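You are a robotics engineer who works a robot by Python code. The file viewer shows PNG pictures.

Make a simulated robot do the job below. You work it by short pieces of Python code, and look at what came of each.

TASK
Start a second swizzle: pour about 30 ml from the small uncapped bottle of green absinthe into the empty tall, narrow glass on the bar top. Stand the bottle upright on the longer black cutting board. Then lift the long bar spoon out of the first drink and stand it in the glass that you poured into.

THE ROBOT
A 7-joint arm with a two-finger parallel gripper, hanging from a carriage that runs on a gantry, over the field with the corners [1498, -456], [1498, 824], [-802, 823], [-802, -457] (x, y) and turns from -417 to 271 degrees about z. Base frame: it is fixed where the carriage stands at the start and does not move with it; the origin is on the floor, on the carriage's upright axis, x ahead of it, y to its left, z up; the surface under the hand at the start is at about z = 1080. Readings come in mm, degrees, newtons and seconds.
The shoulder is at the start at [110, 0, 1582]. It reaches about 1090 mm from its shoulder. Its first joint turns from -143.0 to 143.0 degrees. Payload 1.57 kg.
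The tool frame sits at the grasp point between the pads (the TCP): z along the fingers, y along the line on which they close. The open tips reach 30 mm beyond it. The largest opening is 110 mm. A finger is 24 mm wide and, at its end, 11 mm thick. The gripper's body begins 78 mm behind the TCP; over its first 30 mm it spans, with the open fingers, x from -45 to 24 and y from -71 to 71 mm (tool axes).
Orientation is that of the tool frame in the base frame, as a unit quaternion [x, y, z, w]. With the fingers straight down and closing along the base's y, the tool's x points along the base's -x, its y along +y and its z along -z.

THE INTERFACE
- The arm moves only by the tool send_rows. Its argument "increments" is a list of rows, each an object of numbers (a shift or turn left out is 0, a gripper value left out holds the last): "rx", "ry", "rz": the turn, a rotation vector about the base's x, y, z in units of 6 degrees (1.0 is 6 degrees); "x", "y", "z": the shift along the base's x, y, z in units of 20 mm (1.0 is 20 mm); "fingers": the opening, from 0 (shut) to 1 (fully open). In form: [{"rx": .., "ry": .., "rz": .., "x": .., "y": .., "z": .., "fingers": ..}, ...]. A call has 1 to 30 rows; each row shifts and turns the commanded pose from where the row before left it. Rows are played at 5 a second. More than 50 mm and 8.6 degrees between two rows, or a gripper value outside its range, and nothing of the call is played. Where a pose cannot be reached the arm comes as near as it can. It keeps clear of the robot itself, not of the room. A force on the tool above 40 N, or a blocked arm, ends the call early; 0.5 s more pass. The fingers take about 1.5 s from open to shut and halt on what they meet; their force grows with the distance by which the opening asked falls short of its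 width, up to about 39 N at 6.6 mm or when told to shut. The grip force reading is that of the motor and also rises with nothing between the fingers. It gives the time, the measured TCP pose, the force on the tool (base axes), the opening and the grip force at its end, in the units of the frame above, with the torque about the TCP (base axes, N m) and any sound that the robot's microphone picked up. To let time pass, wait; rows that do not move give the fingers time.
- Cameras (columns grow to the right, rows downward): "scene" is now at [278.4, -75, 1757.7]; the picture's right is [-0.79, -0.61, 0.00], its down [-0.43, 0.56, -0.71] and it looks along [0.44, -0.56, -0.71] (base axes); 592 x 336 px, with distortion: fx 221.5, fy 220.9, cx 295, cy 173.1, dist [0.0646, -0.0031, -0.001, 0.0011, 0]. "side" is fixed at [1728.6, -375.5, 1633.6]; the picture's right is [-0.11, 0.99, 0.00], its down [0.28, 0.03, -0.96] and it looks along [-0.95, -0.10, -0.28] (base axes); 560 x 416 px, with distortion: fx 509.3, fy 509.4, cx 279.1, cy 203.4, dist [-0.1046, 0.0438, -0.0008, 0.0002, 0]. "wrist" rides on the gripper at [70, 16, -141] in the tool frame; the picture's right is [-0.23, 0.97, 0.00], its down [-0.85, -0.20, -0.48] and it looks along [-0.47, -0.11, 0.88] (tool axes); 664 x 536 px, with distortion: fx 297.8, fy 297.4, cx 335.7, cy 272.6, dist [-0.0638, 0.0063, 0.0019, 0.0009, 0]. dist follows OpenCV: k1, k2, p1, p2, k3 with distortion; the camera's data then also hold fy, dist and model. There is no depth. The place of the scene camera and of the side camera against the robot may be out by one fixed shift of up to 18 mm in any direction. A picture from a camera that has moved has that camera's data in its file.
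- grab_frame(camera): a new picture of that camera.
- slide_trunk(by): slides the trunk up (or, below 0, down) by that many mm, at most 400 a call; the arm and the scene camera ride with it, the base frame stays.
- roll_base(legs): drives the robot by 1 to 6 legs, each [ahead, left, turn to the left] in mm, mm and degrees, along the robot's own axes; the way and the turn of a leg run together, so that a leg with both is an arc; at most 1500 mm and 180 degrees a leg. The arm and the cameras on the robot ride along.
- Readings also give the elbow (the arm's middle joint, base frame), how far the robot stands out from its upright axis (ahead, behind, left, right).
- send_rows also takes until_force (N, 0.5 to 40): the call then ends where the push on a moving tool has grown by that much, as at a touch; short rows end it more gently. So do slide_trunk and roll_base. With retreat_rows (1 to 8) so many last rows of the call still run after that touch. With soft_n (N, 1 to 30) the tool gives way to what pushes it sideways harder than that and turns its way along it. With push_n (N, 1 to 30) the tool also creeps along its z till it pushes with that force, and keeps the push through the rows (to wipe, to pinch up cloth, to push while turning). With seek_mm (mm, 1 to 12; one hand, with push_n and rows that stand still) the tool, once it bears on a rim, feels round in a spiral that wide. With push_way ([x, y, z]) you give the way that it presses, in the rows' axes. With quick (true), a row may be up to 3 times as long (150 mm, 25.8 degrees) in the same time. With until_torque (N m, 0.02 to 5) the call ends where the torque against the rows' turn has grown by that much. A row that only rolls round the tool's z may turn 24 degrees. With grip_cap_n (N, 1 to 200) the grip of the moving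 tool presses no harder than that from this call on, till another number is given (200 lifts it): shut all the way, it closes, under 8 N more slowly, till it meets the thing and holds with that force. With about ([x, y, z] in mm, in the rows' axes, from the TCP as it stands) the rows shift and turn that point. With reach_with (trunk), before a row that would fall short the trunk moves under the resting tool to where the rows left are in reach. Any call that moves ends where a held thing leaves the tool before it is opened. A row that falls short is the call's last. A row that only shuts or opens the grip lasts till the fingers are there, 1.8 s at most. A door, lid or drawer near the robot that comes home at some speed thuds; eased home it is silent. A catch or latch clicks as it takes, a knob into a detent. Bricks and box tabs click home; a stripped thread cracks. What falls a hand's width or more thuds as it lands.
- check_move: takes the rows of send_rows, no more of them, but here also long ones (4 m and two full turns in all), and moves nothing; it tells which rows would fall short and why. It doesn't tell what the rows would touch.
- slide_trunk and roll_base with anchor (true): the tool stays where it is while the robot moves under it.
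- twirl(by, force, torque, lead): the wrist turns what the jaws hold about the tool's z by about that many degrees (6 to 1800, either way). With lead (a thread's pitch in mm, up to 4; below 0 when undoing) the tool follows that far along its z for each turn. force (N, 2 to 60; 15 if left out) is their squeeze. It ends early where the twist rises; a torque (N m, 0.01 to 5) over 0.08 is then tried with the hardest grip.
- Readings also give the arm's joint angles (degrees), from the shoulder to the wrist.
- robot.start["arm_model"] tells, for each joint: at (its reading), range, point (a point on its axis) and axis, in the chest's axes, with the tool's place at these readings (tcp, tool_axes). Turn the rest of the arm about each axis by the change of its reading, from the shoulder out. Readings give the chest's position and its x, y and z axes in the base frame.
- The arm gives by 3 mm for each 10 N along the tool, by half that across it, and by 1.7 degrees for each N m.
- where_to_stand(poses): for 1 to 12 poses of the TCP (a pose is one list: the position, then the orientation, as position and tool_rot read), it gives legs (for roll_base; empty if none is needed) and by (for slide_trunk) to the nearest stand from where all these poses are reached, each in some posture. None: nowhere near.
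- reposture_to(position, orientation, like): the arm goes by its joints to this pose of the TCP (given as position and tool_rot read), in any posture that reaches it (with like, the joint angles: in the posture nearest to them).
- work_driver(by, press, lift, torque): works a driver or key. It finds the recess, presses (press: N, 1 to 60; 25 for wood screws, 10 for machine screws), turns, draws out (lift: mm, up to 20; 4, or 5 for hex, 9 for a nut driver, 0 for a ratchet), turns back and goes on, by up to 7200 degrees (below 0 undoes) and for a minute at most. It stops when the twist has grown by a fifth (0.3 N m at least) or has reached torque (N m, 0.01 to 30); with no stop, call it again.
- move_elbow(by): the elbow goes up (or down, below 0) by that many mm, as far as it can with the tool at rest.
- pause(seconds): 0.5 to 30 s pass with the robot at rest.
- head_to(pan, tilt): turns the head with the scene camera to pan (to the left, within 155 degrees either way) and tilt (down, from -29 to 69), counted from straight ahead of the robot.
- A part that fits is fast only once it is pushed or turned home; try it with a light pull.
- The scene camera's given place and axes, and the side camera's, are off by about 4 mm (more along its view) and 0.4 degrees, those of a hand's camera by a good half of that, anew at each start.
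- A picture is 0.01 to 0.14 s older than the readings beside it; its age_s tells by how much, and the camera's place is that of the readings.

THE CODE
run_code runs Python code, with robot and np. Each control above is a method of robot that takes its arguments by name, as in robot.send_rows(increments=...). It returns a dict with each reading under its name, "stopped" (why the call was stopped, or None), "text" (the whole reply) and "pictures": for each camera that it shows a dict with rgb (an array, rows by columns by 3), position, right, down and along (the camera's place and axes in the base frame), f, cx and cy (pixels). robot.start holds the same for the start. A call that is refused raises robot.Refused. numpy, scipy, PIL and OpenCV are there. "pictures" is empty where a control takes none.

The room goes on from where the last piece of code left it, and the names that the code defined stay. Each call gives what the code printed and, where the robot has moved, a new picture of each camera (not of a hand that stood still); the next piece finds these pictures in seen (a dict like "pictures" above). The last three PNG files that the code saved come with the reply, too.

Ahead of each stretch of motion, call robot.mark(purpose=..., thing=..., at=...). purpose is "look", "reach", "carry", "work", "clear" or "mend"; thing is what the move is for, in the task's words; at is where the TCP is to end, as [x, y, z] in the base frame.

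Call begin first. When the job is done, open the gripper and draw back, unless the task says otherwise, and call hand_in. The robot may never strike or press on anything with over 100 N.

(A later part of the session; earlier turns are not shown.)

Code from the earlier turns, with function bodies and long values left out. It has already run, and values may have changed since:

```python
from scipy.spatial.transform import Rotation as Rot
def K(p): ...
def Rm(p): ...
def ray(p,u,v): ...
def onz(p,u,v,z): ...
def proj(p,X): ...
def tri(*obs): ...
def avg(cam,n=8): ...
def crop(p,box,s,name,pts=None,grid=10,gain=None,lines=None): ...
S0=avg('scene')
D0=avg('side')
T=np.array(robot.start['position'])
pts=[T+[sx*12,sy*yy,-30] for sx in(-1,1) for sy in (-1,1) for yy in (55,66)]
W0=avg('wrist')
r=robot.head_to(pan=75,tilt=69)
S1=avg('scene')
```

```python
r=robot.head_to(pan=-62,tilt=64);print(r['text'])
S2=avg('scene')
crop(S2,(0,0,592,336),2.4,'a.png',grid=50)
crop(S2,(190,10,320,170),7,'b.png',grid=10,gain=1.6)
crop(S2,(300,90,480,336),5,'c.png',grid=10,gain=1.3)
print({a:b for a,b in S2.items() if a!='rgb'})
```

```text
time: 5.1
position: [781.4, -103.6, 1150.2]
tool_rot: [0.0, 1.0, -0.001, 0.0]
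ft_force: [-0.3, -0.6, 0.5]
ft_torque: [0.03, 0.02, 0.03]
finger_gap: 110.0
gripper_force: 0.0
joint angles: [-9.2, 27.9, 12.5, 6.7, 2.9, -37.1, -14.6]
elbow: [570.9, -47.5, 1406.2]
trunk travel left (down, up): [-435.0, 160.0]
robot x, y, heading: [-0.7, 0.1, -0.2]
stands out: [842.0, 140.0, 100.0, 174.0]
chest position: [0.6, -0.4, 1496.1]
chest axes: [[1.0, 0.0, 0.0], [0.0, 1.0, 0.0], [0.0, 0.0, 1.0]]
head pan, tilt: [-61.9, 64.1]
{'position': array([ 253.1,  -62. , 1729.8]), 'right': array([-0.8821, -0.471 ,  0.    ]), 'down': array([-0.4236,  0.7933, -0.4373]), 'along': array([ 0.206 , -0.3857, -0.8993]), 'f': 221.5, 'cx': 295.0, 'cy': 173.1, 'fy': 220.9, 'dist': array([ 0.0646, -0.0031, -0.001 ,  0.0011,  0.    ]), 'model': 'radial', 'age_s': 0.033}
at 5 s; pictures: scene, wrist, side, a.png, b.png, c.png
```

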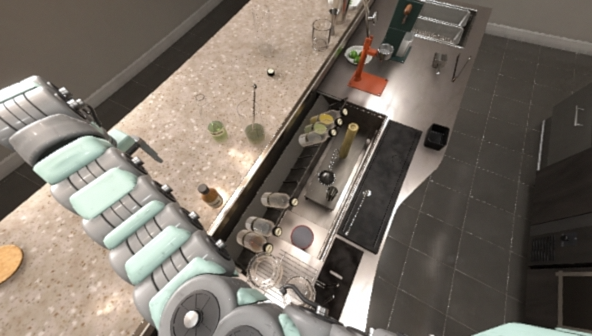

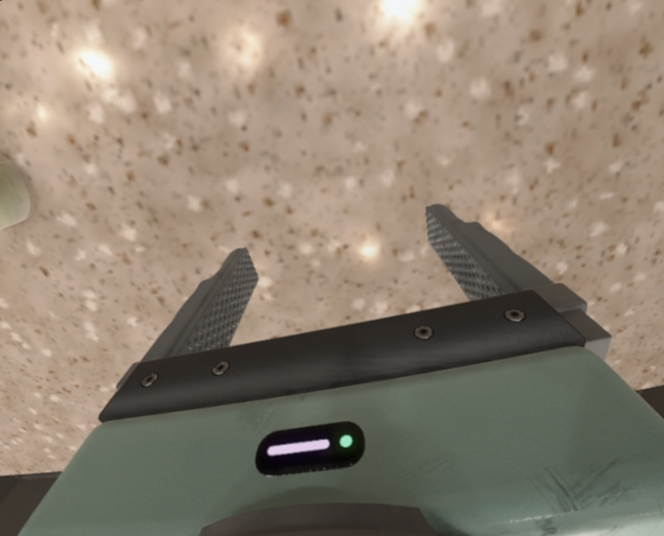

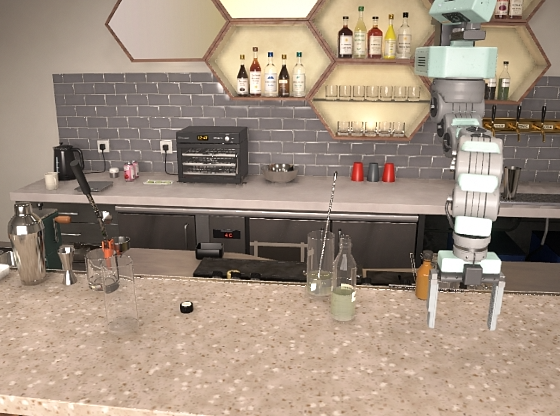

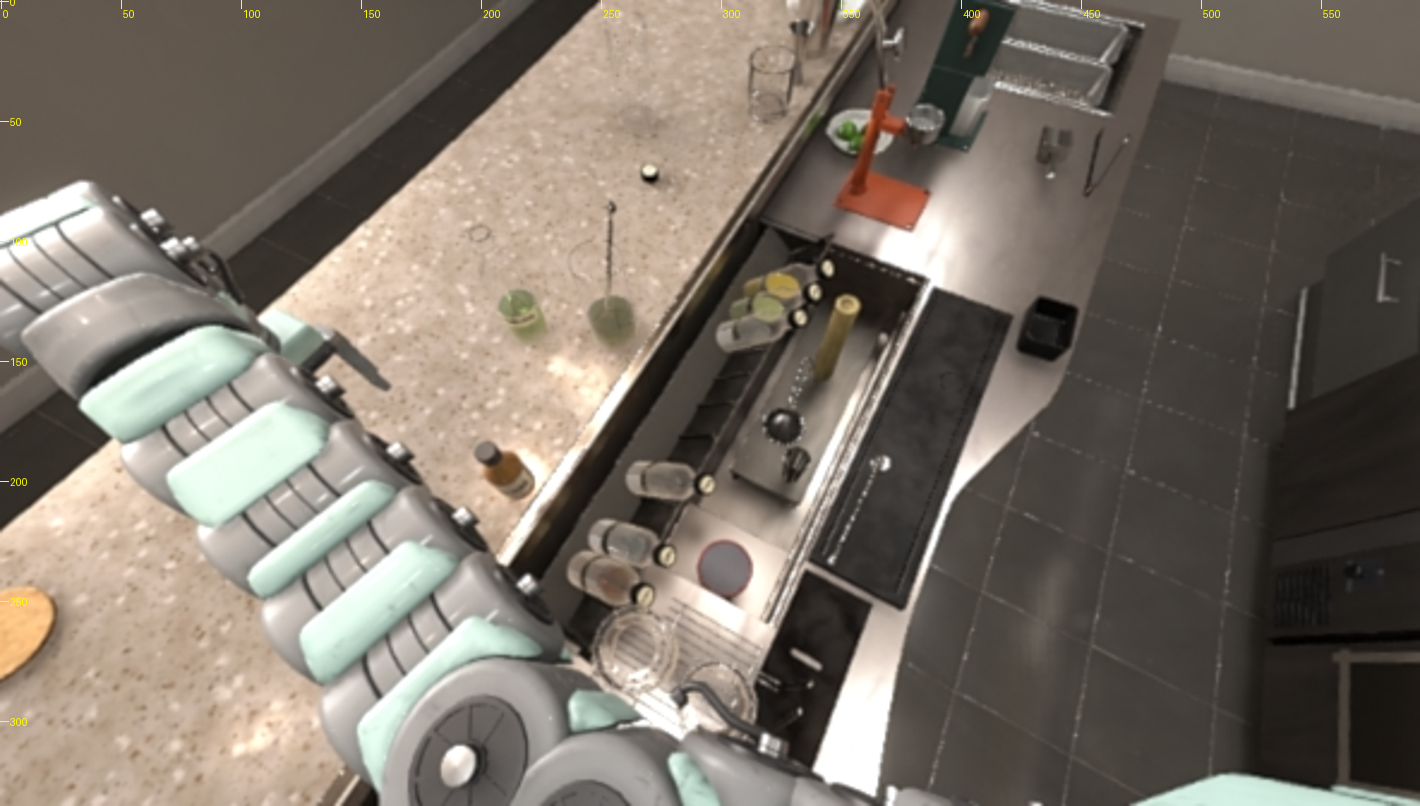

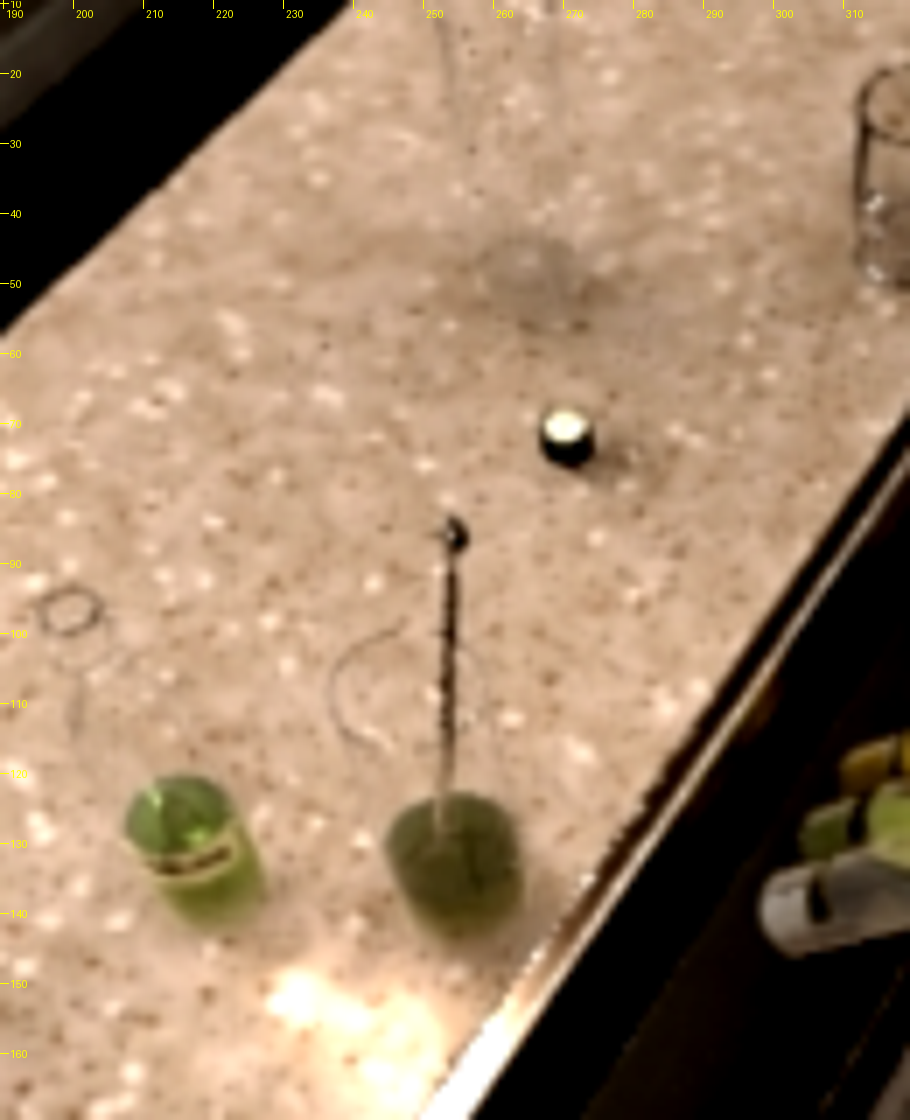

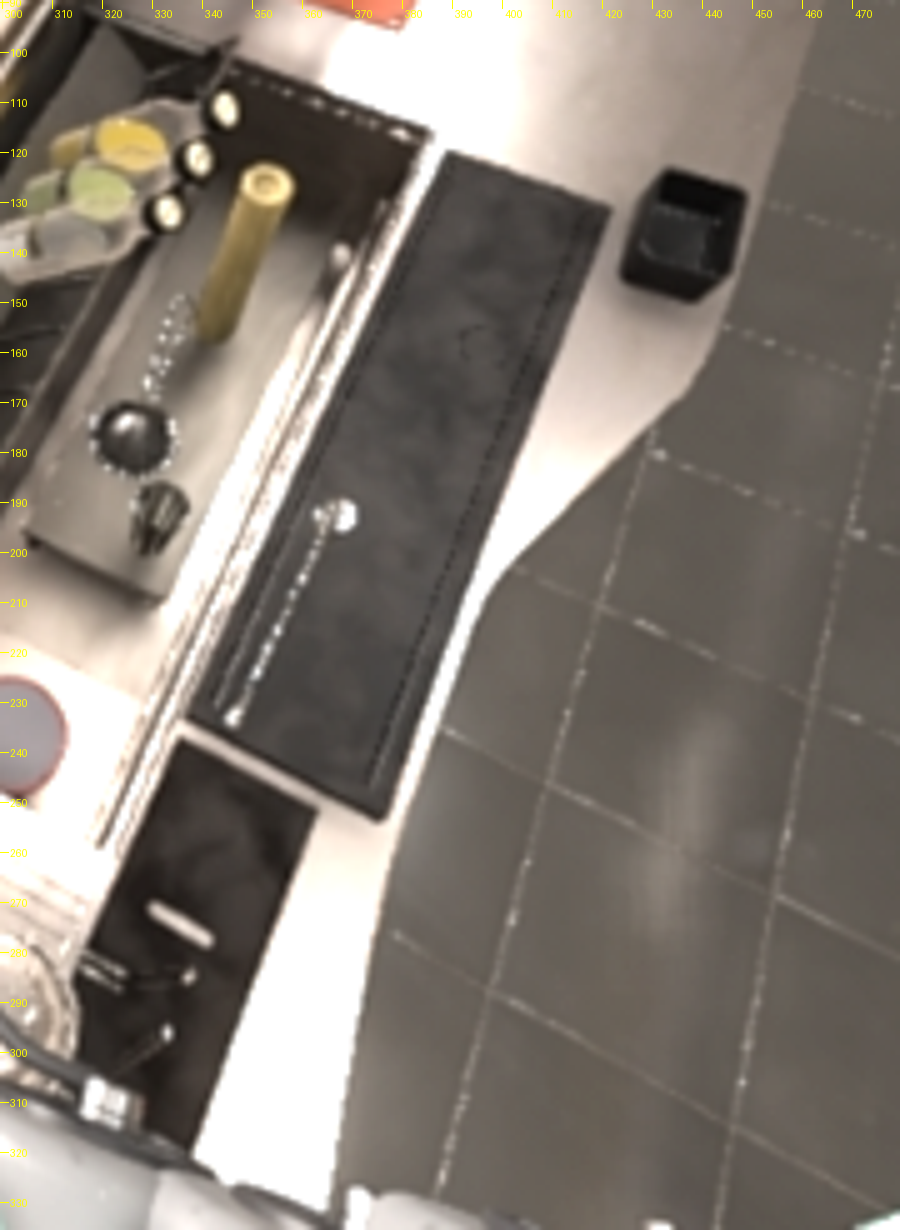

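```python
for uv in [(388.5,119.3),(421.7,131),(376.5,254),(337,233),(335,237),(363,252),(338,320),(367,193),(346,233)]: print(uv,onz(S2,*uv,930).round(0))
print('left view limit',onz(S1,235,280,920),onz(S1,260,270,920))
print('muddler',tri((S2,352.7,126.5),(D0,232.5,271.5)))
print('caps',tri((S2,344.5,111.5),(D0,217,272)),tri((S2,333,132),(D0,255,273.5)),tri((S2,294.3,201.5),(D0,365,279)))
print('press handle',tri((S0,385.5,79),(D0,74,163)))
print('tumbler',tri((S0,355,129),(D0,101,253)))
print('bar edge',onz(S2,215,222,1072),onz(S2,300,90,1072),onz(S2,130,108,1072))
print('finger',tri((S0,188.8,230.3),(D0,430.3,325.8)),T+[0,-60.5,-30])
print('cap',tri((S2,270,70.5),(D0,186,303.7)),'mouth',tri((S2,199.4,96.8),(D0,345,236.5)),'spoon',tri((S2,254.2,86),(D0,335.2,172.5)))
def RX(a,t): return Rot.from_rotvec(np.array(a,float)*np.radians(t)).as_matrix()
def rx(t):
    c,s=np.cos(np.radians(t)),np.sin(np.radians(t));return np.array([[1,0,0],[0,c,-s],[0,s,c]])
def ry(t):
    c,s=np.cos(np.radians(t)),np.sin(np.radians(t));return np.array([[c,0,s],[0,1,0],[-s,0,c]])
def rz(t):
    c,s=np.cos(np.radians(t)),np.sin(np.radians(t));return np.array([[c,-s,0],[s,c,0],[0,0,1]])
def FK(q,chest=(0,0,0),head=0):
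    R=rz(head);p=np.array(chest,float)+R@[110,0,85.];ps=[p]
    seq=[(rz(-q[0]),85)]+[(ry(-q[1]),65)]*3+[(rx(-q[2]),65)]*2+[(ry(-q[3]),65)]*4+[(rz(-q[4]),60)]+[(ry(-q[5]),65)]*2+[(ry(-q[5]),60),(rz(-q[6]),173)]
    for M,l in seq:
        R=R@M;p=p-R[:,2]*l;ps.append(p)
    return np.array(ps),R@np.diag([-1,1,-1])
ps,R=FK(robot.start['arm_model']['at']);print(ps.round(1));print(R.round(3))
print(robot.check_move(increments=[{'y':-5,'z':3,'rx':-5}]))
```

```text
(388.5, 119.3) [ 194. -838.  930.]
(421.7, 131) [  50. -840.  930.]
(376.5, 254) [  52. -266.  930.]
(337, 233) [ 195. -267.  930.]
(335, 237) [ 196. -251.  930.]
(363, 252) [  93. -251.  930.]
(338, 320) [ 95. -36. 930.]
(367, 193) [ 154. -460.  930.]
(346, 233) [ 167. -282.  930.]
left view limit [ 33.42273922  53.59426426 920.        ] [116.78085127  60.51463729 920.        ]
muddler (array([ 313.6, -672.6,  997.7]), [0.3, 0.3])
caps (array([ 369.7, -708.3, 1019.5]), [0.5, 0.5]) (array([ 369.2, -593.9, 1019.8]), [0.1, 0.1]) (array([ 368.2, -273.3, 1016.8]), [0.6, 0.6])
press handle (array([  553.5, -1022.4,  1380.6]), [1.0, 1.0])
tumbler (array([ 603.1, -950.1, 1161.9]), [1.9, 1.9])
bar edge [ 536.4344355   -90.55989842 1072.        ] [ 560.50262336 -679.76708791 1072.        ] [1068.28825904 -292.80974068 1072.        ]
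finger (array([ 788.5, -167.7, 1108.8]), [0.2, 0.2]) [ 781.4 -164.1 1120.2]
cap (array([ 709.5, -700.3, 1089.3]), [0.5, 0.5]) mouth (array([ 701.8, -345. , 1264.3]), [1.0, 1.0]) spoon (array([ 521.2, -369.7, 1362.4]), [0.7, 0.7])
[[ 110.     0.    85. ]
 [ 110.     0.     0. ]
 [ 140.     4.9  -57.5]
 [ 193.    13.5  -94.1]
 [ 256.8   23.8 -101.3]
 [ 321.3   20.  -108.3]
 [ 383.5    2.3 -114.9]
 [ 446.1  -15.2 -113.8]
 [ 508.2  -32.1 -105.1]
 [ 569.   -48.4  -88.9]
 [ 627.7  -63.7  -65.4]
 [ 681.8  -77.8  -43.8]
 [ 742.3  -93.5  -61.5]
 [ 780.3 -103.4 -113.4]
 [ 780.3 -103.4 -173.4]
 [ 780.4 -103.4 -346.4]]
[[-1.    -0.     0.001]
 [-0.     1.     0.   ]
 [-0.001  0.    -1.   ]]
{'stopped': None, 'text': 'every row is in reach', 'every row is in reach': '', 'pictures': {}}
at 5 s; pictures: scene, wrist, side
```

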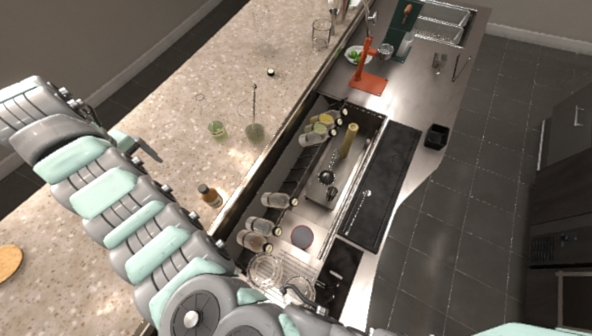

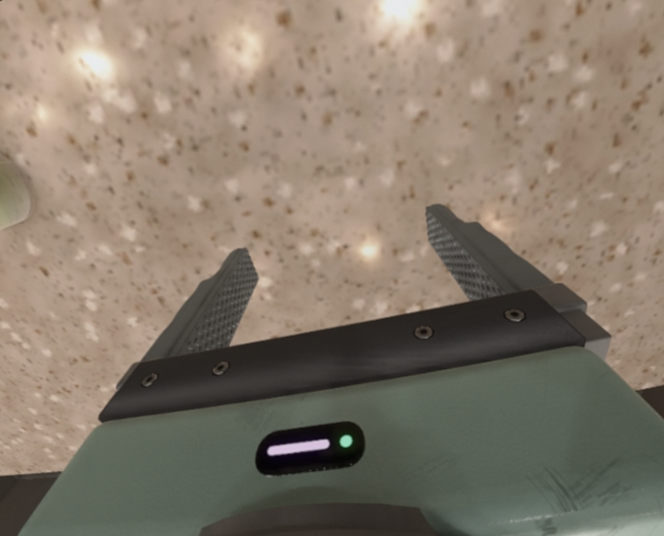

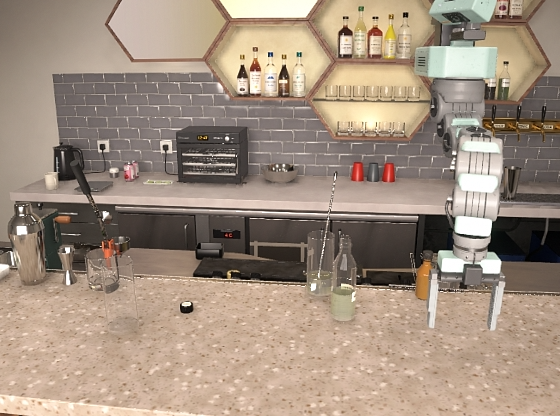

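```python
SH=np.array([-7,3.6,11.4])
def fix(p):
    p=dict(p);p['position']=np.array(p['position'])+SH;return p
LIM=np.array(robot.start['arm_model']['range'])
def ori(head,pitch,roll=0):
    # tool z heads 'head', pitched down by 'pitch'; camera (tool x) on top
    R0=np.array([[0,0,1],[0,-1,0],[1,0,0.]])
    return rz(head)@ry(pitch)@rx(roll)@R0
def perr(q,p,R,ch,hd):
    ps,Rc=FK(q,ch,hd);return np.r_[p-ps[-1],Rot.from_matrix(R@Rc.T).as_rotvec()*250]
def IK(q,p,R,ch,hd,W=np.ones(7),it=40):
    q=np.array(q,float)
    for i in range(it):
        e=perr(q,p,R,ch,hd)
        if np.linalg.norm(e)<.1:break
        J=np.array([(e-perr(q+np.eye(7)[k]*.01,p,R,ch,hd))/.01 for k in range(7)]).T
        w=W.copy()
        for _ in range(3):
            Jw=J*w;dq=w*(Jw.T@np.linalg.solve(Jw@Jw.T+.05*np.eye(6),e))
            bad=((q<=LIM[:,0]+1e-6)&(dq<0))|((q>=LIM[:,1]-1e-6)&(dq>0))
            if not bad.any():break
            w[bad]=0
        m=np.abs(dq).max()
        if m>6:dq*=6/m
        q=np.clip(q+dq,LIM[:,0],LIM[:,1])
    return q,np.linalg.norm(perr(q,p,R,ch,hd))
def segd(P,a,b):
    a=np.array(a,float);b=np.array(b,float);t=np.clip((P-a)@(b-a)/((b-a)@(b-a)),0,1);return np.linalg.norm(P-a-np.outer(t,b-a),axis=1)
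OBS={'spoon':((600,-406,1095),(512,-366,1374),5),'glass1':((580,-397,1082),(580,-397,1230),34),'orange':((563,-140,1082),(563,-140,1180),24),
'glass2':((791,-814,1082),(791,-814,1225),34),'press':((546,-1019,1392),(420,-1000,1100),20),'tumbler':((596,-946,1082),(596,-946,1160),42),
'muddler':((307,-669,800),(307,-669,1000),20),'rail':((362,-705,1015),(362,-100,1015),18),'edge':((560,300,1052),(580,-1300,1052),32),'shaker':((600,-1130,1082),(600,-1130,1260),50)}
def body(ps,R):
    P=[ps[i]*(1-t)+ps[i+1]*t for i in range(14) for t in (0,.5)];r=[65]*len(P)
    for x,y,z,rr in [(0,0,-165,45),(-10,40,-115,45),(-10,-40,-115,45),(-55,0,-100,30),(70,16,-150,30),(0,60,-60,16),(0,-60,-60,16),(0,55,15,15),(0,-55,15,15),(0,55,-20,15),(0,-55,-20,15)]:
        P.append(ps[-1]+R@[x,y,z]);r.append(rr)
    return np.array(P),np.array(r)
def clear(q,ch,hd,skip=()):
    P,r=body(*FK(q,ch,hd));d={k:(segd(P,a,b)-r-rr).min() for k,(a,b,rr) in OBS.items() if k not in skip}
    d['top']=(P[:,2]-r-np.where(P[:,0]>520,1082,941)).min()
    return sorted([(int(v),k) for k,v in d.items()])[:3]
def sim(q,poses,ch,hd,n=10,W=np.ones(7),skip=(),verbose=False):
    for p,R in poses:
        ps,R0=FK(q,ch,hd);p0=ps[-1];rv=Rot.from_matrix(R@R0.T).as_rotvec();worst=(999,'');me=0
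        for t in np.linspace(0,1,n+1)[1:]:
            q,e=IK(q,p0+(np.array(p)-p0)*t,Rot.from_rotvec(rv*t).as_matrix()@R0,ch,hd,W);me=max(me,e)
            worst=min(worst,clear(q,ch,hd,skip)[0])
            if verbose:print('   ',q.round(0),clear(q,ch,hd,skip))
        print(np.round(p),q.round(0),'err',round(me,1),worst,clear(q,ch,hd,skip),'elbow',FK(q,ch,hd)[0][9].round(0))
    return q
q0=np.array(robot.start['joint angles'])
W2=np.array([1,1/3,1/2,1/4,1,1/3,1])**.5
for W in (np.ones(7),W2):
  for h,a in ((-90,15),(-80,15),(-80,20)):
    print(h,a)
    R=ori(h,a);G=np.array([694,-341,1185.])
    q=sim(q0,[(G-R[:,2]*120,R),(G,R)],(0,0,1496),0,W=W)
    ch=(170,-300,1656)
    print(FK(q,ch,0)[0][-1])
    f=rz(h)[:,0]
    q=sim(q,[(np.array([791,-814,1250])-f*110,ori(h,a+65)),(np.array([791,-814,1270])-f*100,ori(h,a+93))],ch,0,W=W)
```

```text
-90 15
[ 694. -225. 1216.] [ 31.  37. -32. -12. -44. -31. -50.] err 17.9 (39, 'top') [(41, 'orange'), (76, 'top'), (119, 'glass1')] elbow [ 529.   39. 1431.]
[ 694. -341. 1185.] [ 37.  35. -28. -13. -58. -28. -48.] err 0.0 (23, 'glass1') [(23, 'glass1'), (45, 'top'), (54, 'orange')] elbow [ 540.  -47. 1409.]
[ 863.99820247 -641.00002354 1345.00067748]
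[ 791. -704. 1250.] [  79.   33.  -31.   -4.   -0.  -26. -107.] err 12.8 (72, 'glass2') [(72, 'glass2'), (138, 'top'), (198, 'edge')] elbow [ 599. -583. 1595.]
[ 791. -714. 1270.] [  44.   31.    1.   -1.   12.  -34. -134.] err 21.6 (71, 'glass2') [(76, 'glass2'), (158, 'top'), (162, 'spoon')] elbow [ 620. -639. 1586.]
-80 15
[ 674. -227. 1216.] [ -26.   10.   17.   22.  -50.  -37. -116.] err 0.1 (9, 'orange') [(9, 'orange'), (76, 'top'), (88, 'edge')] elbow [ 433.   12. 1189.]
[ 694. -341. 1185.] [ -16.   12.   17.   19.  -44.  -31. -112.] err 0.0 (6, 'orange') [(17, 'orange'), (21, 'glass1'), (45, 'top')] elbow [ 441.  -56. 1188.]
[ 863.99944736 -640.99997946 1345.00011962]
[ 772. -706. 1250.] [  60.   18.  -22.   17.  -37.  -39. -144.] err 0.0 (-64, 'spoon') [(37, 'spoon'), (72, 'glass2'), (122, 'glass1')] elbow [ 610. -517. 1457.]
[ 774. -716. 1270.] [  45.   33.    0.   -4.    9.  -33. -145.] err 24.3 (59, 'spoon') [(80, 'glass2'), (159, 'top'), (176, 'spoon')] elbow [ 620. -641. 1610.]
-80 20
[ 674. -230. 1226.] [ -27.   11.   21.   23.  -40.  -38. -118.] err 0.1 (24, 'orange') [(24, 'orange'), (96, 'top'), (100, 'glass1')] elbow [ 440.   -2. 1213.]
[ 694. -341. 1185.] [ -17.   12.   20.   19.  -35.  -32. -114.] err 0.0 (19, 'orange') [(21, 'glass1'), (24, 'orange'), (53, 'spoon')] elbow [ 444.  -65. 1205.]
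[ 863.99937801 -640.99995107 1345.0000404 ]
[ 772. -706. 1250.] [   8.   20.   24.   13.   21.  -39. -140.] err 0.0 (-67, 'spoon') [(30, 'spoon'), (73, 'glass2'), (138, 'top')] elbow [ 602. -546. 1478.]
[ 774. -716. 1270.] [  45.   29.    1.    2.   11.  -39. -144.] err 40.3 (39, 'spoon') [(88, 'glass2'), (150, 'spoon'), (159, 'top')] elbow [ 609. -644. 1565.]
-90 15
[ 694. -225. 1216.] [ 39.  35. -36.  -9. -47. -34. -54.] err 15.5 (39, 'top') [(41, 'orange'), (76, 'top'), (119, 'glass1')] elbow [ 518.   21. 1416.]
[ 694. -341. 1185.] [ 44.  34. -31. -11. -59. -29. -52.] err 0.0 (23, 'glass1') [(23, 'glass1'), (45, 'top'), (54, 'orange')] elbow [ 528.  -58. 1397.]
[ 863.99677552 -641.0000376  1345.00125173]
[ 791. -704. 1250.] [  78.   34.  -31.   -5.    2.  -25. -108.] err 12.8 (72, 'glass2') [(72, 'glass2'), (138, 'top'), (198, 'edge')] elbow [ 603. -582. 1602.]
[ 791. -714. 1270.] [  44.   28.    1.    4.   13.  -37. -133.] err 20.7 (71, 'glass2') [(76, 'glass2'), (142, 'spoon'), (159, 'top')] elbow [ 614. -636. 1558.]
-80 15
[ 674. -227. 1216.] [ -26.   10.   17.   22.  -50.  -37. -117.] err 0.0 (9, 'orange') [(9, 'orange'), (76, 'top'), (88, 'edge')] elbow [ 433.   13. 1189.]
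[ 694. -341. 1185.] [ -15.   12.   17.   19.  -44.  -31. -112.] err 0.0 (6, 'orange') [(17, 'orange'), (21, 'glass1'), (45, 'top')] elbow [ 441.  -55. 1188.]
[ 863.9988953  -640.99982365 1345.00025898]
[ 772. -706. 1250.] [  60.   18.  -22.   17.  -36.  -39. -144.] err 0.1 (-64, 'spoon') [(37, 'spoon'), (72, 'glass2'), (121, 'glass1')] elbow [ 610. -517. 1457.]
[ 774. -716. 1270.] [  44.   29.    1.    3.   10.  -38. -143.] err 18.2 (59, 'spoon') [(79, 'glass2'), (147, 'spoon'), (159, 'top')] elbow [ 615. -638. 1564.]
-80 20
[ 674. -230. 1226.] [ -27.   11.   21.   23.  -40.  -38. -118.] err 0.1 (24, 'orange') [(24, 'orange'), (96, 'top'), (100, 'glass1')] elbow [ 4.400e+02 -1.000e+00  1.213e+03]
[ 694. -341. 1185.] [ -17.   12.   20.   19.  -35.  -32. -114.] err 0.0 (19, 'orange') [(21, 'glass1'), (24, 'orange'), (53, 'spoon')] elbow [ 444.  -65. 1205.]
[ 863.99873416 -640.9997509  1345.00016118]
[ 772. -706. 1250.] [   9.   20.   23.   14.   21.  -39. -140.] err 0.0 (-67, 'spoon') [(30, 'spoon'), (73, 'glass2'), (138, 'top')] elbow [ 602. -548. 1477.]
[ 774. -716. 1270.] [  45.   31.    1.   -0.   12.  -35. -145.] err 27.4 (39, 'spoon') [(79, 'glass2'), (158, 'top'), (163, 'spoon')] elbow [ 612. -647. 1583.]
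at 5 s; pictures: none, as the robot has not moved
```

```python
def orb(h,a): return ori(h,a,180)
def tilt(h,t): return RX(rz(h)[:,0],t)   # roll to the right about the heading
for h,a in ((-50,22),(-60,22),(-70,22),(-75,25),(-80,22)):
    print(h,a)
    R=orb(h,a);G=np.array([694,-341,1170.]);f=rz(h)[:,0]
    q=sim(q0,[(G-f*100+[0,0,70],R),(G,R)],(0,0,1496),0,W=W2)
    ch=(0,0,1656)
    q=sim(q,[((840,-300,1450),orb(-30,a))],ch,0,W=W2)
    print([clear(q,(0,y,1656),0)[0] for y in range(0,-421,-60)])
    ch=(0,-420,1656)
    ps=[]
    for t in (65,93):
        Tt=tilt(-30,t);ps.append((np.array([791,-814,1265])-Tt[:,2]*107,Tt@orb(-30,a)))
    q=sim(q,ps,ch,0,W=W2)
    q=sim(q,[((700,-680,1300),orb(-30,a)),((350,-700,1250),orb(-50,a)),((115,-740,1130),orb(-80,a)),((115,-740,1030),orb(-80,a))],ch,0,W=W2)
```

```text
-50 22
[ 630. -264. 1240.] [ 12.   5.  32.  37.  16. -36.  65.] err 0.1 (5, 'orange') [(5, 'orange'), (39, 'glass1'), (65, 'spoon')] elbow [ 299. -178. 1252.]
[ 694. -341. 1170.] [ -4.   5.  33.  27.   9. -27.  64.] err 0.0 (-24, 'orange') [(-3, 'orange'), (18, 'glass1'), (48, 'spoon')] elbow [ 322. -183. 1219.]
[ 840 -300 1450] [-13.  14.  32.  19.  24. -21.  27.] err 0.0 (77, 'spoon') [(167, 'spoon'), (213, 'orange'), (248, 'glass1')] elbow [ 428. -156. 1451.]
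[(167, 'spoon'), (116, 'spoon'), (73, 'spoon'), (45, 'spoon'), (45, 'spoon'), (72, 'spoon'), (116, 'spoon'), (167, 'spoon')]
[ 839. -730. 1220.] [ 26.  12.   3.  13.  79.  -7. -10.] err 0.1 (13, 'glass2') [(16, 'glass2'), (70, 'top'), (111, 'edge')] elbow [ 383. -585. 1280.]
[ 844. -721. 1271.] [ 36.  12.  -3.  13.  97.  -8. -11.] err 0.0 (17, 'glass2') [(20, 'glass2'), (100, 'top'), (117, 'edge')] elbow [ 386. -580. 1280.]
[ 700 -680 1300] [  9.   3.  24.  30.   9. -22.  45.] err 0.1 (31, 'glass2') [(100, 'glass2'), (130, 'spoon'), (132, 'glass1')] elbow [ 280. -589. 1325.]
[ 350 -700 1250] [ 47. -15.  -1.  37.  -6. -10.   5.] err 44.2 (126, 'glass2') [(153, 'rail'), (168, 'muddler'), (185, 'edge')] elbow [  46. -348. 1249.]
[ 115 -740 1130] [112. -16.  24.  34.  25.  -4.   7.] err 0.1 (138, 'muddler') [(150, 'top'), (163, 'muddler'), (190, 'rail')] elbow [  30. -284. 1278.]
[ 115 -740 1030] [ 86. -14.   9.  27.  17.   1.  -2.] err 0.0 (50, 'top') [(50, 'top'), (116, 'muddler'), (161, 'rail')] elbow [  37. -297. 1219.]
-60 22
[ 644. -254. 1240.] [ -5.   6.  36.  33.  13. -39.  72.] err 3.7 (7, 'orange') [(7, 'orange'), (55, 'glass1'), (82, 'spoon')] elbow [ 343. -147. 1265.]
[ 694. -341. 1170.] [-15.   5.  35.  24.   6. -29.  71.] err 0.0 (-14, 'orange') [(-7, 'orange'), (23, 'glass1'), (49, 'top')] elbow [ 355. -156. 1228.]
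[ 840 -300 1450] [-15.  14.  33.  19.  26. -21.  27.] err 0.0 (91, 'glass1') [(170, 'spoon'), (218, 'orange'), (248, 'glass1')] elbow [ 427. -154. 1455.]
[(170, 'spoon'), (120, 'spoon'), (76, 'spoon'), (49, 'spoon'), (48, 'spoon'), (75, 'spoon'), (117, 'spoon'), (168, 'spoon')]
[ 839. -730. 1220.] [ 25.  12.   4.  13.  80.  -7. -10.] err 0.1 (13, 'glass2') [(16, 'glass2'), (70, 'top'), (111, 'edge')] elbow [ 383. -585. 1281.]
[ 844. -721. 1271.] [ 35.  12.  -3.  13.  98.  -8. -11.] err 0.0 (17, 'glass2') [(20, 'glass2'), (100, 'top'), (117, 'edge')] elbow [ 385. -580. 1279.]
[ 700 -680 1300] [  8.   3.  26.  30.  10. -22.  47.] err 0.1 (31, 'glass2') [(100, 'glass2'), (131, 'spoon'), (132, 'glass1')] elbow [ 279. -593. 1330.]
[ 350 -700 1250] [ 47. -15.  -1.  37.  -6. -10.   5.] err 44.2 (126, 'glass2') [(153, 'rail'), (168, 'muddler'), (185, 'edge')] elbow [  46. -348. 1249.]
[ 115 -740 1130] [112. -16.  24.  34.  25.  -4.   7.] err 0.1 (138, 'muddler') [(150, 'top'), (163, 'muddler'), (190, 'rail')] elbow [  30. -284. 1278.]
[ 115 -740 1030] [ 86. -14.   9.  27.  17.   1.  -2.] err 0.0 (50, 'top') [(50, 'top'), (116, 'muddler'), (161, 'rail')] elbow [  37. -297. 1219.]
-70 22
[ 660. -247. 1240.] [-24.   7.  36.  27.   1. -39.  73.] err 16.7 (36, 'orange') [(36, 'orange'), (70, 'glass1'), (100, 'spoon')] elbow [ 391.  -97. 1258.]
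[ 694. -341. 1170.] [-25.   7.  34.  20.  -2. -31.  73.] err 0.0 (3, 'orange') [(3, 'orange'), (22, 'glass1'), (49, 'top')] elbow [ 393. -119. 1228.]
[ 840 -300 1450] [-16.  14.  33.  19.  26. -21.  27.] err 0.1 (88, 'glass1') [(170, 'spoon'), (218, 'orange'), (248, 'glass1')] elbow [ 427. -154. 1455.]
[(170, 'spoon'), (120, 'spoon'), (76, 'spoon'), (49, 'spoon'), (48, 'spoon'), (75, 'spoon'), (117, 'spoon'), (168, 'spoon')]
[ 839. -730. 1220.] [ 25.  12.   4.  13.  80.  -7. -10.] err 0.1 (13, 'glass2') [(16, 'glass2'), (70, 'top'), (111, 'edge')] elbow [ 383. -585. 1281.]
[ 844. -721. 1271.] [ 35.  12.  -3.  13.  98.  -8. -11.] err 0.0 (17, 'glass2') [(20, 'glass2'), (100, 'top'), (117, 'edge')] elbow [ 385. -580. 1279.]
[ 700 -680 1300] [  8.   3.  26.  30.  10. -22.  47.] err 0.1 (31, 'glass2') [(100, 'glass2'), (131, 'spoon'), (132, 'glass1')] elbow [ 279. -593. 1330.]
[ 350 -700 1250] [ 47. -15.  -1.  37.  -6. -10.   5.] err 44.2 (126, 'glass2') [(153, 'rail'), (168, 'muddler'), (185, 'edge')] elbow [  46. -348. 1249.]
[ 115 -740 1130] [112. -16.  24.  34.  25.  -4.   7.] err 0.1 (138, 'muddler') [(150, 'top'), (163, 'muddler'), (190, 'rail')] elbow [  30. -284. 1278.]
[ 115 -740 1030] [ 86. -14.   9.  27.  17.   1.  -2.] err 0.0 (50, 'top') [(50, 'top'), (116, 'muddler'), (161, 'rail')] elbow [  37. -297. 1219.]
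-75 25
[ 668. -244. 1240.] [-34.   9.  36.  23.  -3. -39.  71.] err 18.0 (42, 'top') [(58, 'orange'), (81, 'glass1'), (112, 'spoon')] elbow [ 423.  -61. 1269.]
[ 694. -341. 1170.] [-29.   9.  34.  18.  -4. -32.  72.] err 0.0 (21, 'glass1') [(21, 'glass1'), (23, 'orange'), (49, 'spoon')] elbow [ 416. -100. 1239.]
[ 840 -300 1450] [-16.  14.  33.  18.  28. -22.  24.] err 0.1 (87, 'glass1') [(174, 'spoon'), (223, 'orange'), (254, 'glass1')] elbow [ 434. -152. 1464.]
[(174, 'spoon'), (124, 'spoon'), (82, 'spoon'), (54, 'spoon'), (52, 'spoon'), (77, 'spoon'), (118, 'spoon'), (166, 'spoon')]
[ 839. -730. 1220.] [25. 12.  5. 12. 81. -8. -9.] err 0.1 (12, 'glass2') [(12, 'glass2'), (70, 'top'), (116, 'edge')] elbow [ 383. -595. 1286.]
[ 844. -721. 1271.] [ 36.  12.  -3.  12.  99. -10. -12.] err 0.0 (12, 'glass2') [(16, 'glass2'), (100, 'top'), (117, 'edge')] elbow [ 385. -592. 1283.]
[ 700 -680 1300] [  7.   3.  30.  30.  18. -23.  50.] err 0.0 (31, 'glass2') [(100, 'glass2'), (135, 'glass1'), (135, 'spoon')] elbow [ 282. -606. 1353.]
[ 350 -700 1250] [ 46. -14.  -2.  37.  -5. -11.   2.] err 53.5 (126, 'glass2') [(150, 'rail'), (165, 'muddler'), (179, 'edge')] elbow [  54. -347. 1249.]
[ 115 -740 1130] [119. -15.  26.  35.  38.  -6.  -5.] err 0.1 (134, 'rail') [(158, 'top'), (163, 'muddler'), (189, 'rail')] elbow [  40. -287. 1282.]
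[ 115 -740 1030] [ 89. -14.  10.  28.  28.  -1. -13.] err 0.0 (58, 'top') [(58, 'top'), (116, 'muddler'), (161, 'rail')] elbow [  41. -298. 1223.]
-80 22
[ 677. -243. 1240.] [-40.   9.  36.  20. -10. -39.  72.] err 8.7 (42, 'top') [(57, 'orange'), (89, 'glass1'), (118, 'spoon')] elbow [ 434.  -34. 1268.]
[ 694. -341. 1170.] [-36.  10.  33.  15. -13. -31.  75.] err 0.0 (21, 'glass1') [(21, 'glass1'), (27, 'orange'), (49, 'top')] elbow [ 435.  -70. 1237.]
[ 840 -300 1450] [-17.  13.  34.  18.  27. -20.  27.] err 0.1 (87, 'glass1') [(171, 'spoon'), (220, 'orange'), (248, 'glass1')] elbow [ 426. -153. 1457.]
[(171, 'spoon'), (121, 'spoon'), (78, 'spoon'), (50, 'spoon'), (49, 'spoon'), (75, 'spoon'), (118, 'spoon'), (168, 'spoon')]
[ 839. -730. 1220.] [ 25.  12.   4.  13.  80.  -7. -10.] err 0.1 (13, 'glass2') [(16, 'glass2'), (70, 'top'), (111, 'edge')] elbow [ 383. -585. 1281.]
[ 844. -721. 1271.] [ 35.  12.  -3.  13.  98.  -8. -11.] err 0.0 (17, 'glass2') [(20, 'glass2'), (100, 'top'), (117, 'edge')] elbow [ 385. -580. 1279.]
[ 700 -680 1300] [  8.   3.  26.  30.  11. -22.  48.] err 0.1 (31, 'glass2') [(100, 'glass2'), (131, 'spoon'), (132, 'glass1')] elbow [ 278. -595. 1332.]
[ 350 -700 1250] [ 47. -15.  -1.  37.  -6. -10.   5.] err 44.2 (126, 'glass2') [(153, 'rail'), (168, 'muddler'), (185, 'edge')] elbow [  46. -348. 1249.]
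[ 115 -740 1130] [112. -16.  24.  34.  25.  -4.   7.] err 0.1 (138, 'muddler') [(150, 'top'), (163, 'muddler'), (190, 'rail')] elbow [  30. -284. 1278.]
[ 115 -740 1030] [ 86. -14.   9.  27.  17.   1.  -2.] err 0.0 (50, 'top') [(50, 'top'), (116, 'muddler'), (161, 'rail')] elbow [  37. -297. 1219.]
at 5 s; pictures: none, as the robot has not moved
```

```python
import time
t0=time.time()
G=np.array([694,-341,1172.])
for ch in ((0,0,1656),(0,0,1580),(150,150,1496),(250,250,1496),(350,300,1496),(150,150,1656),(250,200,1656)):
  for h,a in ((-65,25),(-75,25),(-85,25),(-75,30)):
    print(ch,h,a)
    R=orb(h,a);f=rz(h)[:,0]
    q=sim(q0,[(G-f*130+[0,0,70],R),(G,R)],ch,0,W=W2,skip=('glass1',))
print(time.time()-t0)
```

```text
-53. 1352.]
[ 694. -341. 1172.] [-35.   9.  28.  11. -12. -24.  83.] err 0.0 (41, 'orange') [(41, 'orange'), (50, 'spoon'), (67, 'top')] elbow [ 420.  -70. 1336.]
(0, 0, 1580) -65 25
[ 639. -223. 1242.] [-19.   3.  36.  30.   8. -39.  83.] err 7.4 (39, 'orange') [(39, 'orange'), (110, 'spoon'), (125, 'edge')] elbow [ 349. -114. 1313.]
[ 694. -341. 1172.] [-28.   4.  34.  19.   2. -27.  79.] err 0.0 (2, 'orange') [(11, 'orange'), (52, 'spoon'), (59, 'top')] elbow [ 371. -128. 1282.]
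(0, 0, 1580) -75 25
[ 660. -215. 1242.] [-39.   5.  36.  22.   1. -39.  84.] err 10.1 (53, 'orange') [(53, 'orange'), (124, 'top'), (133, 'spoon')] elbow [ 402.  -54. 1317.]
[ 694. -341. 1172.] [-39.   7.  34.  13.  -5. -28.  82.] err 0.0 (27, 'orange') [(27, 'orange'), (50, 'spoon'), (59, 'top')] elbow [ 412.  -82. 1289.]
(0, 0, 1580) -85 25
[ 683. -211. 1242.] [-47.  11.  31.  15. -18. -37.  81.] err 0.0 (65, 'orange') [(65, 'orange'), (129, 'top'), (146, 'edge')] elbow [ 447.   16. 1319.]
[ 694. -341. 1172.] [-37.  14.  28.   8. -26. -27.  84.] err 0.0 (50, 'orange') [(50, 'orange'), (51, 'spoon'), (59, 'top')] elbow [ 463.  -32. 1301.]
(0, 0, 1580) -75 30
[ 660. -215. 1242.] [-36.   6.  36.  22.   6. -39.  82.] err 15.1 (60, 'orange') [(60, 'orange'), (132, 'top'), (133, 'spoon')] elbow [ 408.  -60. 1327.]
[ 694. -341. 1172.] [-36.   8.  34.  14.  -0. -28.  77.] err 0.0 (41, 'orange') [(41, 'orange'), (50, 'spoon'), (67, 'top')] elbow [ 415.  -91. 1300.]
(150, 150, 1496) -65 25
[ 639. -223. 1242.] [ 19.   6. -25.  37. -71. -23. -12.] err 42.1 (43, 'top') [(45, 'orange'), (72, 'edge'), (107, 'top')] elbow [ 519.  179. 1232.]
[ 694. -341. 1172.] [ 50.   6. -26.  29. -53. -19.  -8.] err 0.0 (8, 'orange') [(11, 'orange'), (52, 'spoon'), (52, 'top')] elbow [ 527.   72. 1199.]
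(150, 150, 1496) -75 25
[ 660. -215. 1242.] [ 23.   5.  36.  37.  19. -39.  75.] err 33.0 (41, 'orange') [(41, 'orange'), (109, 'top'), (119, 'spoon')] elbow [ 403.  -67. 1266.]
[ 694. -341. 1172.] [ 11.   5.  36.  27.  13. -31.  69.] err 0.0 (25, 'orange') [(25, 'orange'), (50, 'spoon'), (59, 'top')] elbow [ 417.  -85. 1237.]
(150, 150, 1496) -85 25
[ 683. -211. 1242.] [ 10.   5.  36.  33.  10. -39.  77.] err 53.7 (42, 'top') [(48, 'orange'), (101, 'top'), (128, 'spoon')] elbow [ 441.  -50. 1254.]
[ 694. -341. 1172.] [  1.   6.  36.  24.   7. -33.  73.] err 0.0 (31, 'orange') [(31, 'orange'), (51, 'spoon'), (59, 'top')] elbow [ 461.  -67. 1238.]
(150, 150, 1496) -75 30
[ 660. -215. 1242.] [ 26.   7.  36.  37.  30. -39.  76.] err 38.6 (43, 'top') [(50, 'orange'), (116, 'spoon'), (120, 'top')] elbow [ 403.  -82. 1287.]
[ 694. -341. 1172.] [ 13.   6.  36.  27.  20. -31.  66.] err 0.1 (41, 'orange') [(41, 'orange'), (50, 'spoon'), (67, 'top')] elbow [ 422.  -92. 1251.]
(250, 250, 1496) -65 25
[ 639. -223. 1242.] [ 45.   6. -27.  37. -50. -25. -31.] err 48.5 (38, 'orange') [(38, 'orange'), (48, 'top'), (49, 'edge')] elbow [ 607.  168. 1235.]
[ 694. -341. 1172.] [ 72.   6. -28.  28. -34. -20. -29.] err 0.0 (11, 'orange') [(11, 'orange'), (41, 'edge'), (43, 'top')] elbow [ 587.   85. 1206.]
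(250, 250, 1496) -75 25
[ 660. -215. 1242.] [ 36.   6. -26.  37. -65. -23. -19.] err 36.2 (43, 'top') [(49, 'top'), (50, 'edge'), (55, 'orange')] elbow [ 620.  205. 1239.]
[ 694. -341. 1172.] [ 67.   6. -27.  27. -50. -18. -10.] err 0.0 (27, 'orange') [(27, 'orange'), (40, 'edge'), (41, 'top')] elbow [ 604.   97. 1205.]
(250, 250, 1496) -85 25
[ 683. -211. 1242.] [ 37.   6.  36.  37.  24. -39.  74.] err 25.2 (42, 'top') [(64, 'orange'), (122, 'top'), (143, 'edge')] elbow [ 454.   -0. 1278.]
[ 694. -341. 1172.] [ 21.   5.  36.  25.  13. -28.  66.] err 0.1 (48, 'orange') [(48, 'orange'), (51, 'spoon'), (59, 'top')] elbow [ 473.  -18. 1237.]
(250, 250, 1496) -75 30
[ 660. -215. 1242.] [ 46.   9.  36.  37.  42. -37.  68.] err 32.6 (43, 'top') [(71, 'orange'), (123, 'spoon'), (130, 'top')] elbow [ 425.  -26. 1308.]
[ 694. -341. 1172.] [ 31.   6.  36.  27.  27. -26.  55.] err 0.1 (41, 'orange') [(41, 'orange'), (50, 'spoon'), (67, 'top')] elbow [ 438.  -33. 1249.]
(350, 300, 1496) -65 25
[ 639. -223. 1242.] [ 85.   6.  27.  37.  51. -25.  32.] err 46.5 (18, 'orange') [(18, 'orange'), (88, 'spoon'), (122, 'edge')] elbow [ 361.   58. 1237.]
[ 694. -341. 1172.] [ 58.   6.  28.  28.  35. -20.  28.] err 0.0 (-3, 'orange') [(9, 'orange'), (52, 'spoon'), (59, 'top')] elbow [ 439.   18. 1207.]
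(350, 300, 1496) -75 25
[ 660. -215. 1242.] [ 55.   6. -27.  37. -51. -25. -31.] err 53.5 (37, 'top') [(49, 'top'), (57, 'orange'), (60, 'edge')] elbow [ 691.  179. 1237.]
[ 694. -341. 1172.] [ 82.   6. -28.  28. -35. -20. -27.] err 0.0 (27, 'orange') [(27, 'orange'), (43, 'top'), (50, 'spoon')] elbow [ 658.   98. 1207.]
(350, 300, 1496) -85 25
[ 683. -211. 1242.] [ 46.   6. -24.  37. -62. -24. -17.] err 39.2 (39, 'top') [(39, 'top'), (52, 'edge'), (65, 'orange')] elbow [ 703.  207. 1229.]
[ 694. -341. 1172.] [ 75.   7. -24.  27. -49. -19.  -6.] err 0.0 (34, 'top') [(34, 'top'), (45, 'edge'), (50, 'orange')] elbow [ 673.  104. 1198.]
(350, 300, 1496) -75 30
[ 660. -215. 1242.] [ 70.   9.  36.  37.  55. -31.  57.] err 43.5 (43, 'top') [(71, 'orange'), (108, 'spoon'), (130, 'top')] elbow [ 410.   19. 1312.]
[ 694. -341. 1172.] [ 47.   6.  35.  27.  35. -23.  45.] err 0.1 (41, 'orange') [(41, 'orange'), (50, 'spoon'), (67, 'top')] elbow [ 461.    7. 1248.]
(150, 150, 1656) -65 25
[ 639. -223. 1242.] [ 22.  -3.  36.  35.   7. -31.  82.] err 0.0 (44, 'orange') [(44, 'orange'), (112, 'spoon'), (128, 'edge')] elbow [ 320.  -44. 1349.]
[ 694. -341. 1172.] [  0.  -0.  32.  21.   1. -20.  80.] err 0.0 (3, 'orange') [(11, 'orange'), (52, 'spoon'), (59, 'top')] elbow [ 379.  -68. 1315.]
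(150, 150, 1656) -75 25
[ 660. -215. 1242.] [  5.  -1.  36.  32.   7. -36.  89.] err 0.1 (55, 'orange') [(55, 'orange'), (129, 'top'), (133, 'spoon')] elbow [ 385.  -36. 1354.]
[ 694. -341. 1172.] [-10.   0.  33.  19.   1. -24.  86.] err 0.0 (27, 'orange') [(27, 'orange'), (50, 'spoon'), (59, 'top')] elbow [ 419.  -56. 1320.]
(150, 150, 1656) -85 25
[ 683. -211. 1242.] [-11.   0.  36.  27.   7. -38.  94.] err 0.0 (65, 'orange') [(65, 'orange'), (129, 'top'), (146, 'edge')] elbow [ 448.  -15. 1358.]
[ 694. -341. 1172.] [-20.   2.  33.  15.  -0. -26.  90.] err 0.0 (50, 'orange') [(50, 'orange'), (51, 'spoon'), (59, 'top')] elbow [ 465.  -34. 1325.]
(150, 150, 1656) -75 30
[ 660. -215. 1242.] [  9.  -0.  36.  33.  14. -36.  87.] err 0.0 (63, 'orange') [(63, 'orange'), (133, 'spoon'), (137, 'top')] elbow [ 388.  -43. 1365.]
[ 694. -341. 1172.] [ -6.   1.  33.  19.   7. -24.  81.] err 0.0 (41, 'orange') [(41, 'orange'), (50, 'spoon'), (67, 'top')] elbow [ 421.  -63. 1331.]
(250, 200, 1656) -65 25
[ 639. -223. 1242.] [ 46.  -4. -25.  36. -27. -17. -28.] err 14.0 (44, 'orange') [(44, 'orange'), (112, 'spoon'), (128, 'edge')] elbow [ 516.  209. 1298.]
[ 694. -341. 1172.] [ 74.   1. -21.  25. -20. -12. -24.] err 0.0 (3, 'orange') [(11, 'orange'), (52, 'spoon'), (59, 'top')] elbow [ 543.   94. 1269.]
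(250, 200, 1656) -75 25
[ 660. -215. 1242.] [ 32.  -4.  23.  35. -12. -31.  65.] err 0.1 (55, 'orange') [(55, 'orange'), (129, 'top'), (133, 'spoon')] elbow [ 388.   47. 1291.]
[ 694. -341. 1172.] [ 25.   1.  22.  24. -12. -21.  66.] err 0.0 (27, 'orange') [(27, 'orange'), (50, 'spoon'), (59, 'top')] elbow [ 435.   -5. 1275.]
(250, 200, 1656) -85 25
[ 683. -211. 1242.] [ 17.  -2.  36.  33.   7. -37.  91.] err 2.7 (65, 'orange') [(65, 'orange'), (129, 'top'), (146, 'edge')] elbow [ 445.    2. 1353.]
[ 694. -341. 1172.] [  2.  -1.  33.  21.   2. -25.  89.] err 0.0 (50, 'orange') [(50, 'orange'), (51, 'spoon'), (59, 'top')] elbow [ 467.  -28. 1321.]
(250, 200, 1656) -75 30
[ 660. -215. 1242.] [ 35.  -3.  19.  36. -11. -32.  55.] err 1.6 (63, 'orange') [(63, 'orange'), (133, 'spoon'), (137, 'top')] elbow [ 404.   53. 1287.]
[ 694. -341. 1172.] [ 31.   2.  19.  25.  -9. -22.  55.] err 0.0 (41, 'orange') [(41, 'orange'), (50, 'spoon'), (67, 'top')] elbow [ 447.   -3. 1273.]
8.056614637374878
at 5 s; pictures: none, as the robot has not moved
```

```python
from scipy.interpolate import CubicSpline, PchipInterpolator
from scipy.spatial.transform import RotationSpline
st=r
def cur(): return np.array(st['position'],float),Rot.from_quat(st['tool_rot']).as_matrix()
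def stand(): return np.array(st['chest position']),st['robot x, y, heading'][2]
def ease(n,ramp=.3):
    t=(np.arange(n*20)+.5)/(n*20);v=np.minimum(1,np.minimum(t,1-t)/ramp);v=np.sin(v*np.pi/2)**1.5
    s=np.cumsum(v);return (s/s[-1])[19::20]
def resample(dense,n,ramp=.3):
    Pp=np.array([d[0] for d in dense]);Rs=Rot.from_matrix(np.array([d[1] for d in dense]))
    ds=np.hypot(np.linalg.norm(np.diff(Pp,axis=0),axis=1),np.degrees((Rs[1:]*Rs[:-1].inv()).magnitude())*5)+1e-6
    s=np.r_[0,np.cumsum(ds)];s/=s[-1];e=np.clip(ease(n,ramp),0,1)
    from scipy.spatial.transform import Slerp
    return list(zip(np.array([np.interp(e,s,Pp[:,k]) for k in range(3)]).T,Slerp(s,Rs)(e).as_matrix()))
def path(wps,n,start=None,ramp=.3):
    w=[start or cur()]+[(np.array(p,float),R) for p,R in wps]
    Pp=np.array([a for a,b in w]);Rs=Rot.from_matrix(np.array([b for a,b in w]))
    ds=np.hypot(np.linalg.norm(np.diff(Pp,axis=0),axis=1),np.degrees((Rs[1:]*Rs[:-1].inv()).magnitude())*3)+1e-6
    s=np.r_[0,np.cumsum(ds)];ss=np.linspace(0,s[-1],200)
    rv=(Rs*Rs[0].inv()).as_rotvec()
    return resample(list(zip(PchipInterpolator(s,Pp)(ss),(Rot.from_rotvec(PchipInterpolator(s,rv)(ss))*Rs[0]).as_matrix())),n,ramp)
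def rows_of(poses,fingers=None,start=None):
    p,R=start or cur();rows=[]
    for i,(p2,R2) in enumerate(poses):
        d=(p2-p)/20;w=np.degrees(Rot.from_matrix(R2@R.T).as_rotvec())/6
        row=dict(zip(('x','y','z','rx','ry','rz'),[round(float(v),5) for v in np.r_[d,w]]))
        if fingers is not None and i>=len(poses)//3: row['fingers']=fingers
        rows.append(row);p,R=p2,R2
    return rows
def preview(poses,skip=(),every=4):
    rows=rows_of(poses)
    print('max step',max(np.linalg.norm([r_[k] for k in 'xyz']) for r_ in rows)*20,max(np.linalg.norm([r_[k] for k in ('rx','ry','rz')]) for r_ in rows)*6)
    print(robot.check_move(increments=rows)['text'])
    q=np.array(st['joint angles']);ch,hd=stand()
    for i,(p,R) in enumerate(poses):
        q,e=IK(q,p,R,ch,hd,W2)
        if i%every==0 or i==len(poses)-1:print(i,p.round(0),q.round(0),round(e,1),clear(q,ch,hd,skip))
def show():
    print({k:st[k] for k in ('stopped','time','position','tool_rot','ft_force','ft_torque','finger_gap','gripper_force','joint angles','elbow','chest position','robot x, y, heading')})
    for l in st['text'].split('\n'):
        if l.split(':')[0] not in ('time','position','tool_rot','ft_force','ft_torque','finger_gap','gripper_force','joint angles','elbow','chest position','robot x, y, heading','stands out','chest axes','head pan, tilt','trunk travel left (down, up)'):print('>>',l)
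def go(poses,fingers=None,**kw):
    global st
    st=robot.send_rows(increments=rows_of(poses,fingers),**kw);show()
    p,R=cur();print('off',(p-poses[-1][0]).round(1),np.degrees(Rot.from_matrix(R@poses[-1][1].T).as_rotvec()).round(2))
h,a=-85,25;RG=orb(h,a);fG=rz(h)[:,0]
pre=G-fG*115+[0,0,65]
pp=path([(pre,RG)],24)
preview(pp,every=3)
preview(pp+path([(G,RG)],6,start=pp[-1]),every=26)
```

```text
max step 10.174859600014145 5.850940213982707
every row is in reach
0 [ 781. -104. 1150.] [-10.  28.  13.   7.   3. -37. -14.] 0.0 [(38, 'top'), (143, 'orange'), (183, 'edge')]
3 [ 775. -112. 1156.] [-15.  25.  17.  11.   6. -39. -10.] 0.0 [(41, 'top'), (132, 'orange'), (177, 'edge')]
6 [ 760. -130. 1169.] [-27.  21.  27.  14.  15. -39.   4.] 0.0 [(49, 'top'), (120, 'orange'), (164, 'edge')]
9 [ 744. -151. 1184.] [-32.  17.  33.  18.  22. -39.  23.] 0.0 [(61, 'top'), (111, 'orange'), (153, 'edge')]
12 [ 727. -172. 1199.] [-35.  14.  36.  20.  19. -39.  41.] 1.5 [(77, 'top'), (97, 'orange'), (146, 'edge')]
15 [ 711. -193. 1213.] [-39.  13.  36.  20.   7. -39.  53.] 5.3 [(84, 'orange'), (95, 'top'), (141, 'glass1')]
18 [ 695. -213. 1227.] [-44.  12.  36.  18.  -5. -39.  65.] 0.9 [(71, 'orange'), (118, 'top'), (122, 'glass1')]
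21 [ 685. -225. 1236.] [-48.  12.  36.  16. -15. -38.  71.] 0.0 [(67, 'orange'), (112, 'glass1'), (125, 'top')]
23 [ 684. -226. 1237.] [-48.  12.  35.  16. -16. -38.  72.] 0.0 [(66, 'orange'), (111, 'glass1'), (124, 'top')]
max step 30.001028055051716 5.850940213982707
every row is in reach
0 [ 781. -104. 1150.] [-10.  28.  13.   7.   3. -37. -14.] 0.0 [(38, 'top'), (143, 'orange'), (183, 'edge')]
26 [ 689. -284. 1204.] [-44.  12.  35.  14. -15. -35.  74.] 0.0 [(53, 'orange'), (60, 'glass1'), (91, 'spoon')]
29 [ 694. -341. 1172.] [-40.  13.  33.  11. -18. -30.  74.] 0.0 [(22, 'glass1'), (47, 'orange'), (51, 'spoon')]
at 5 s; pictures: scene, wrist, side
```

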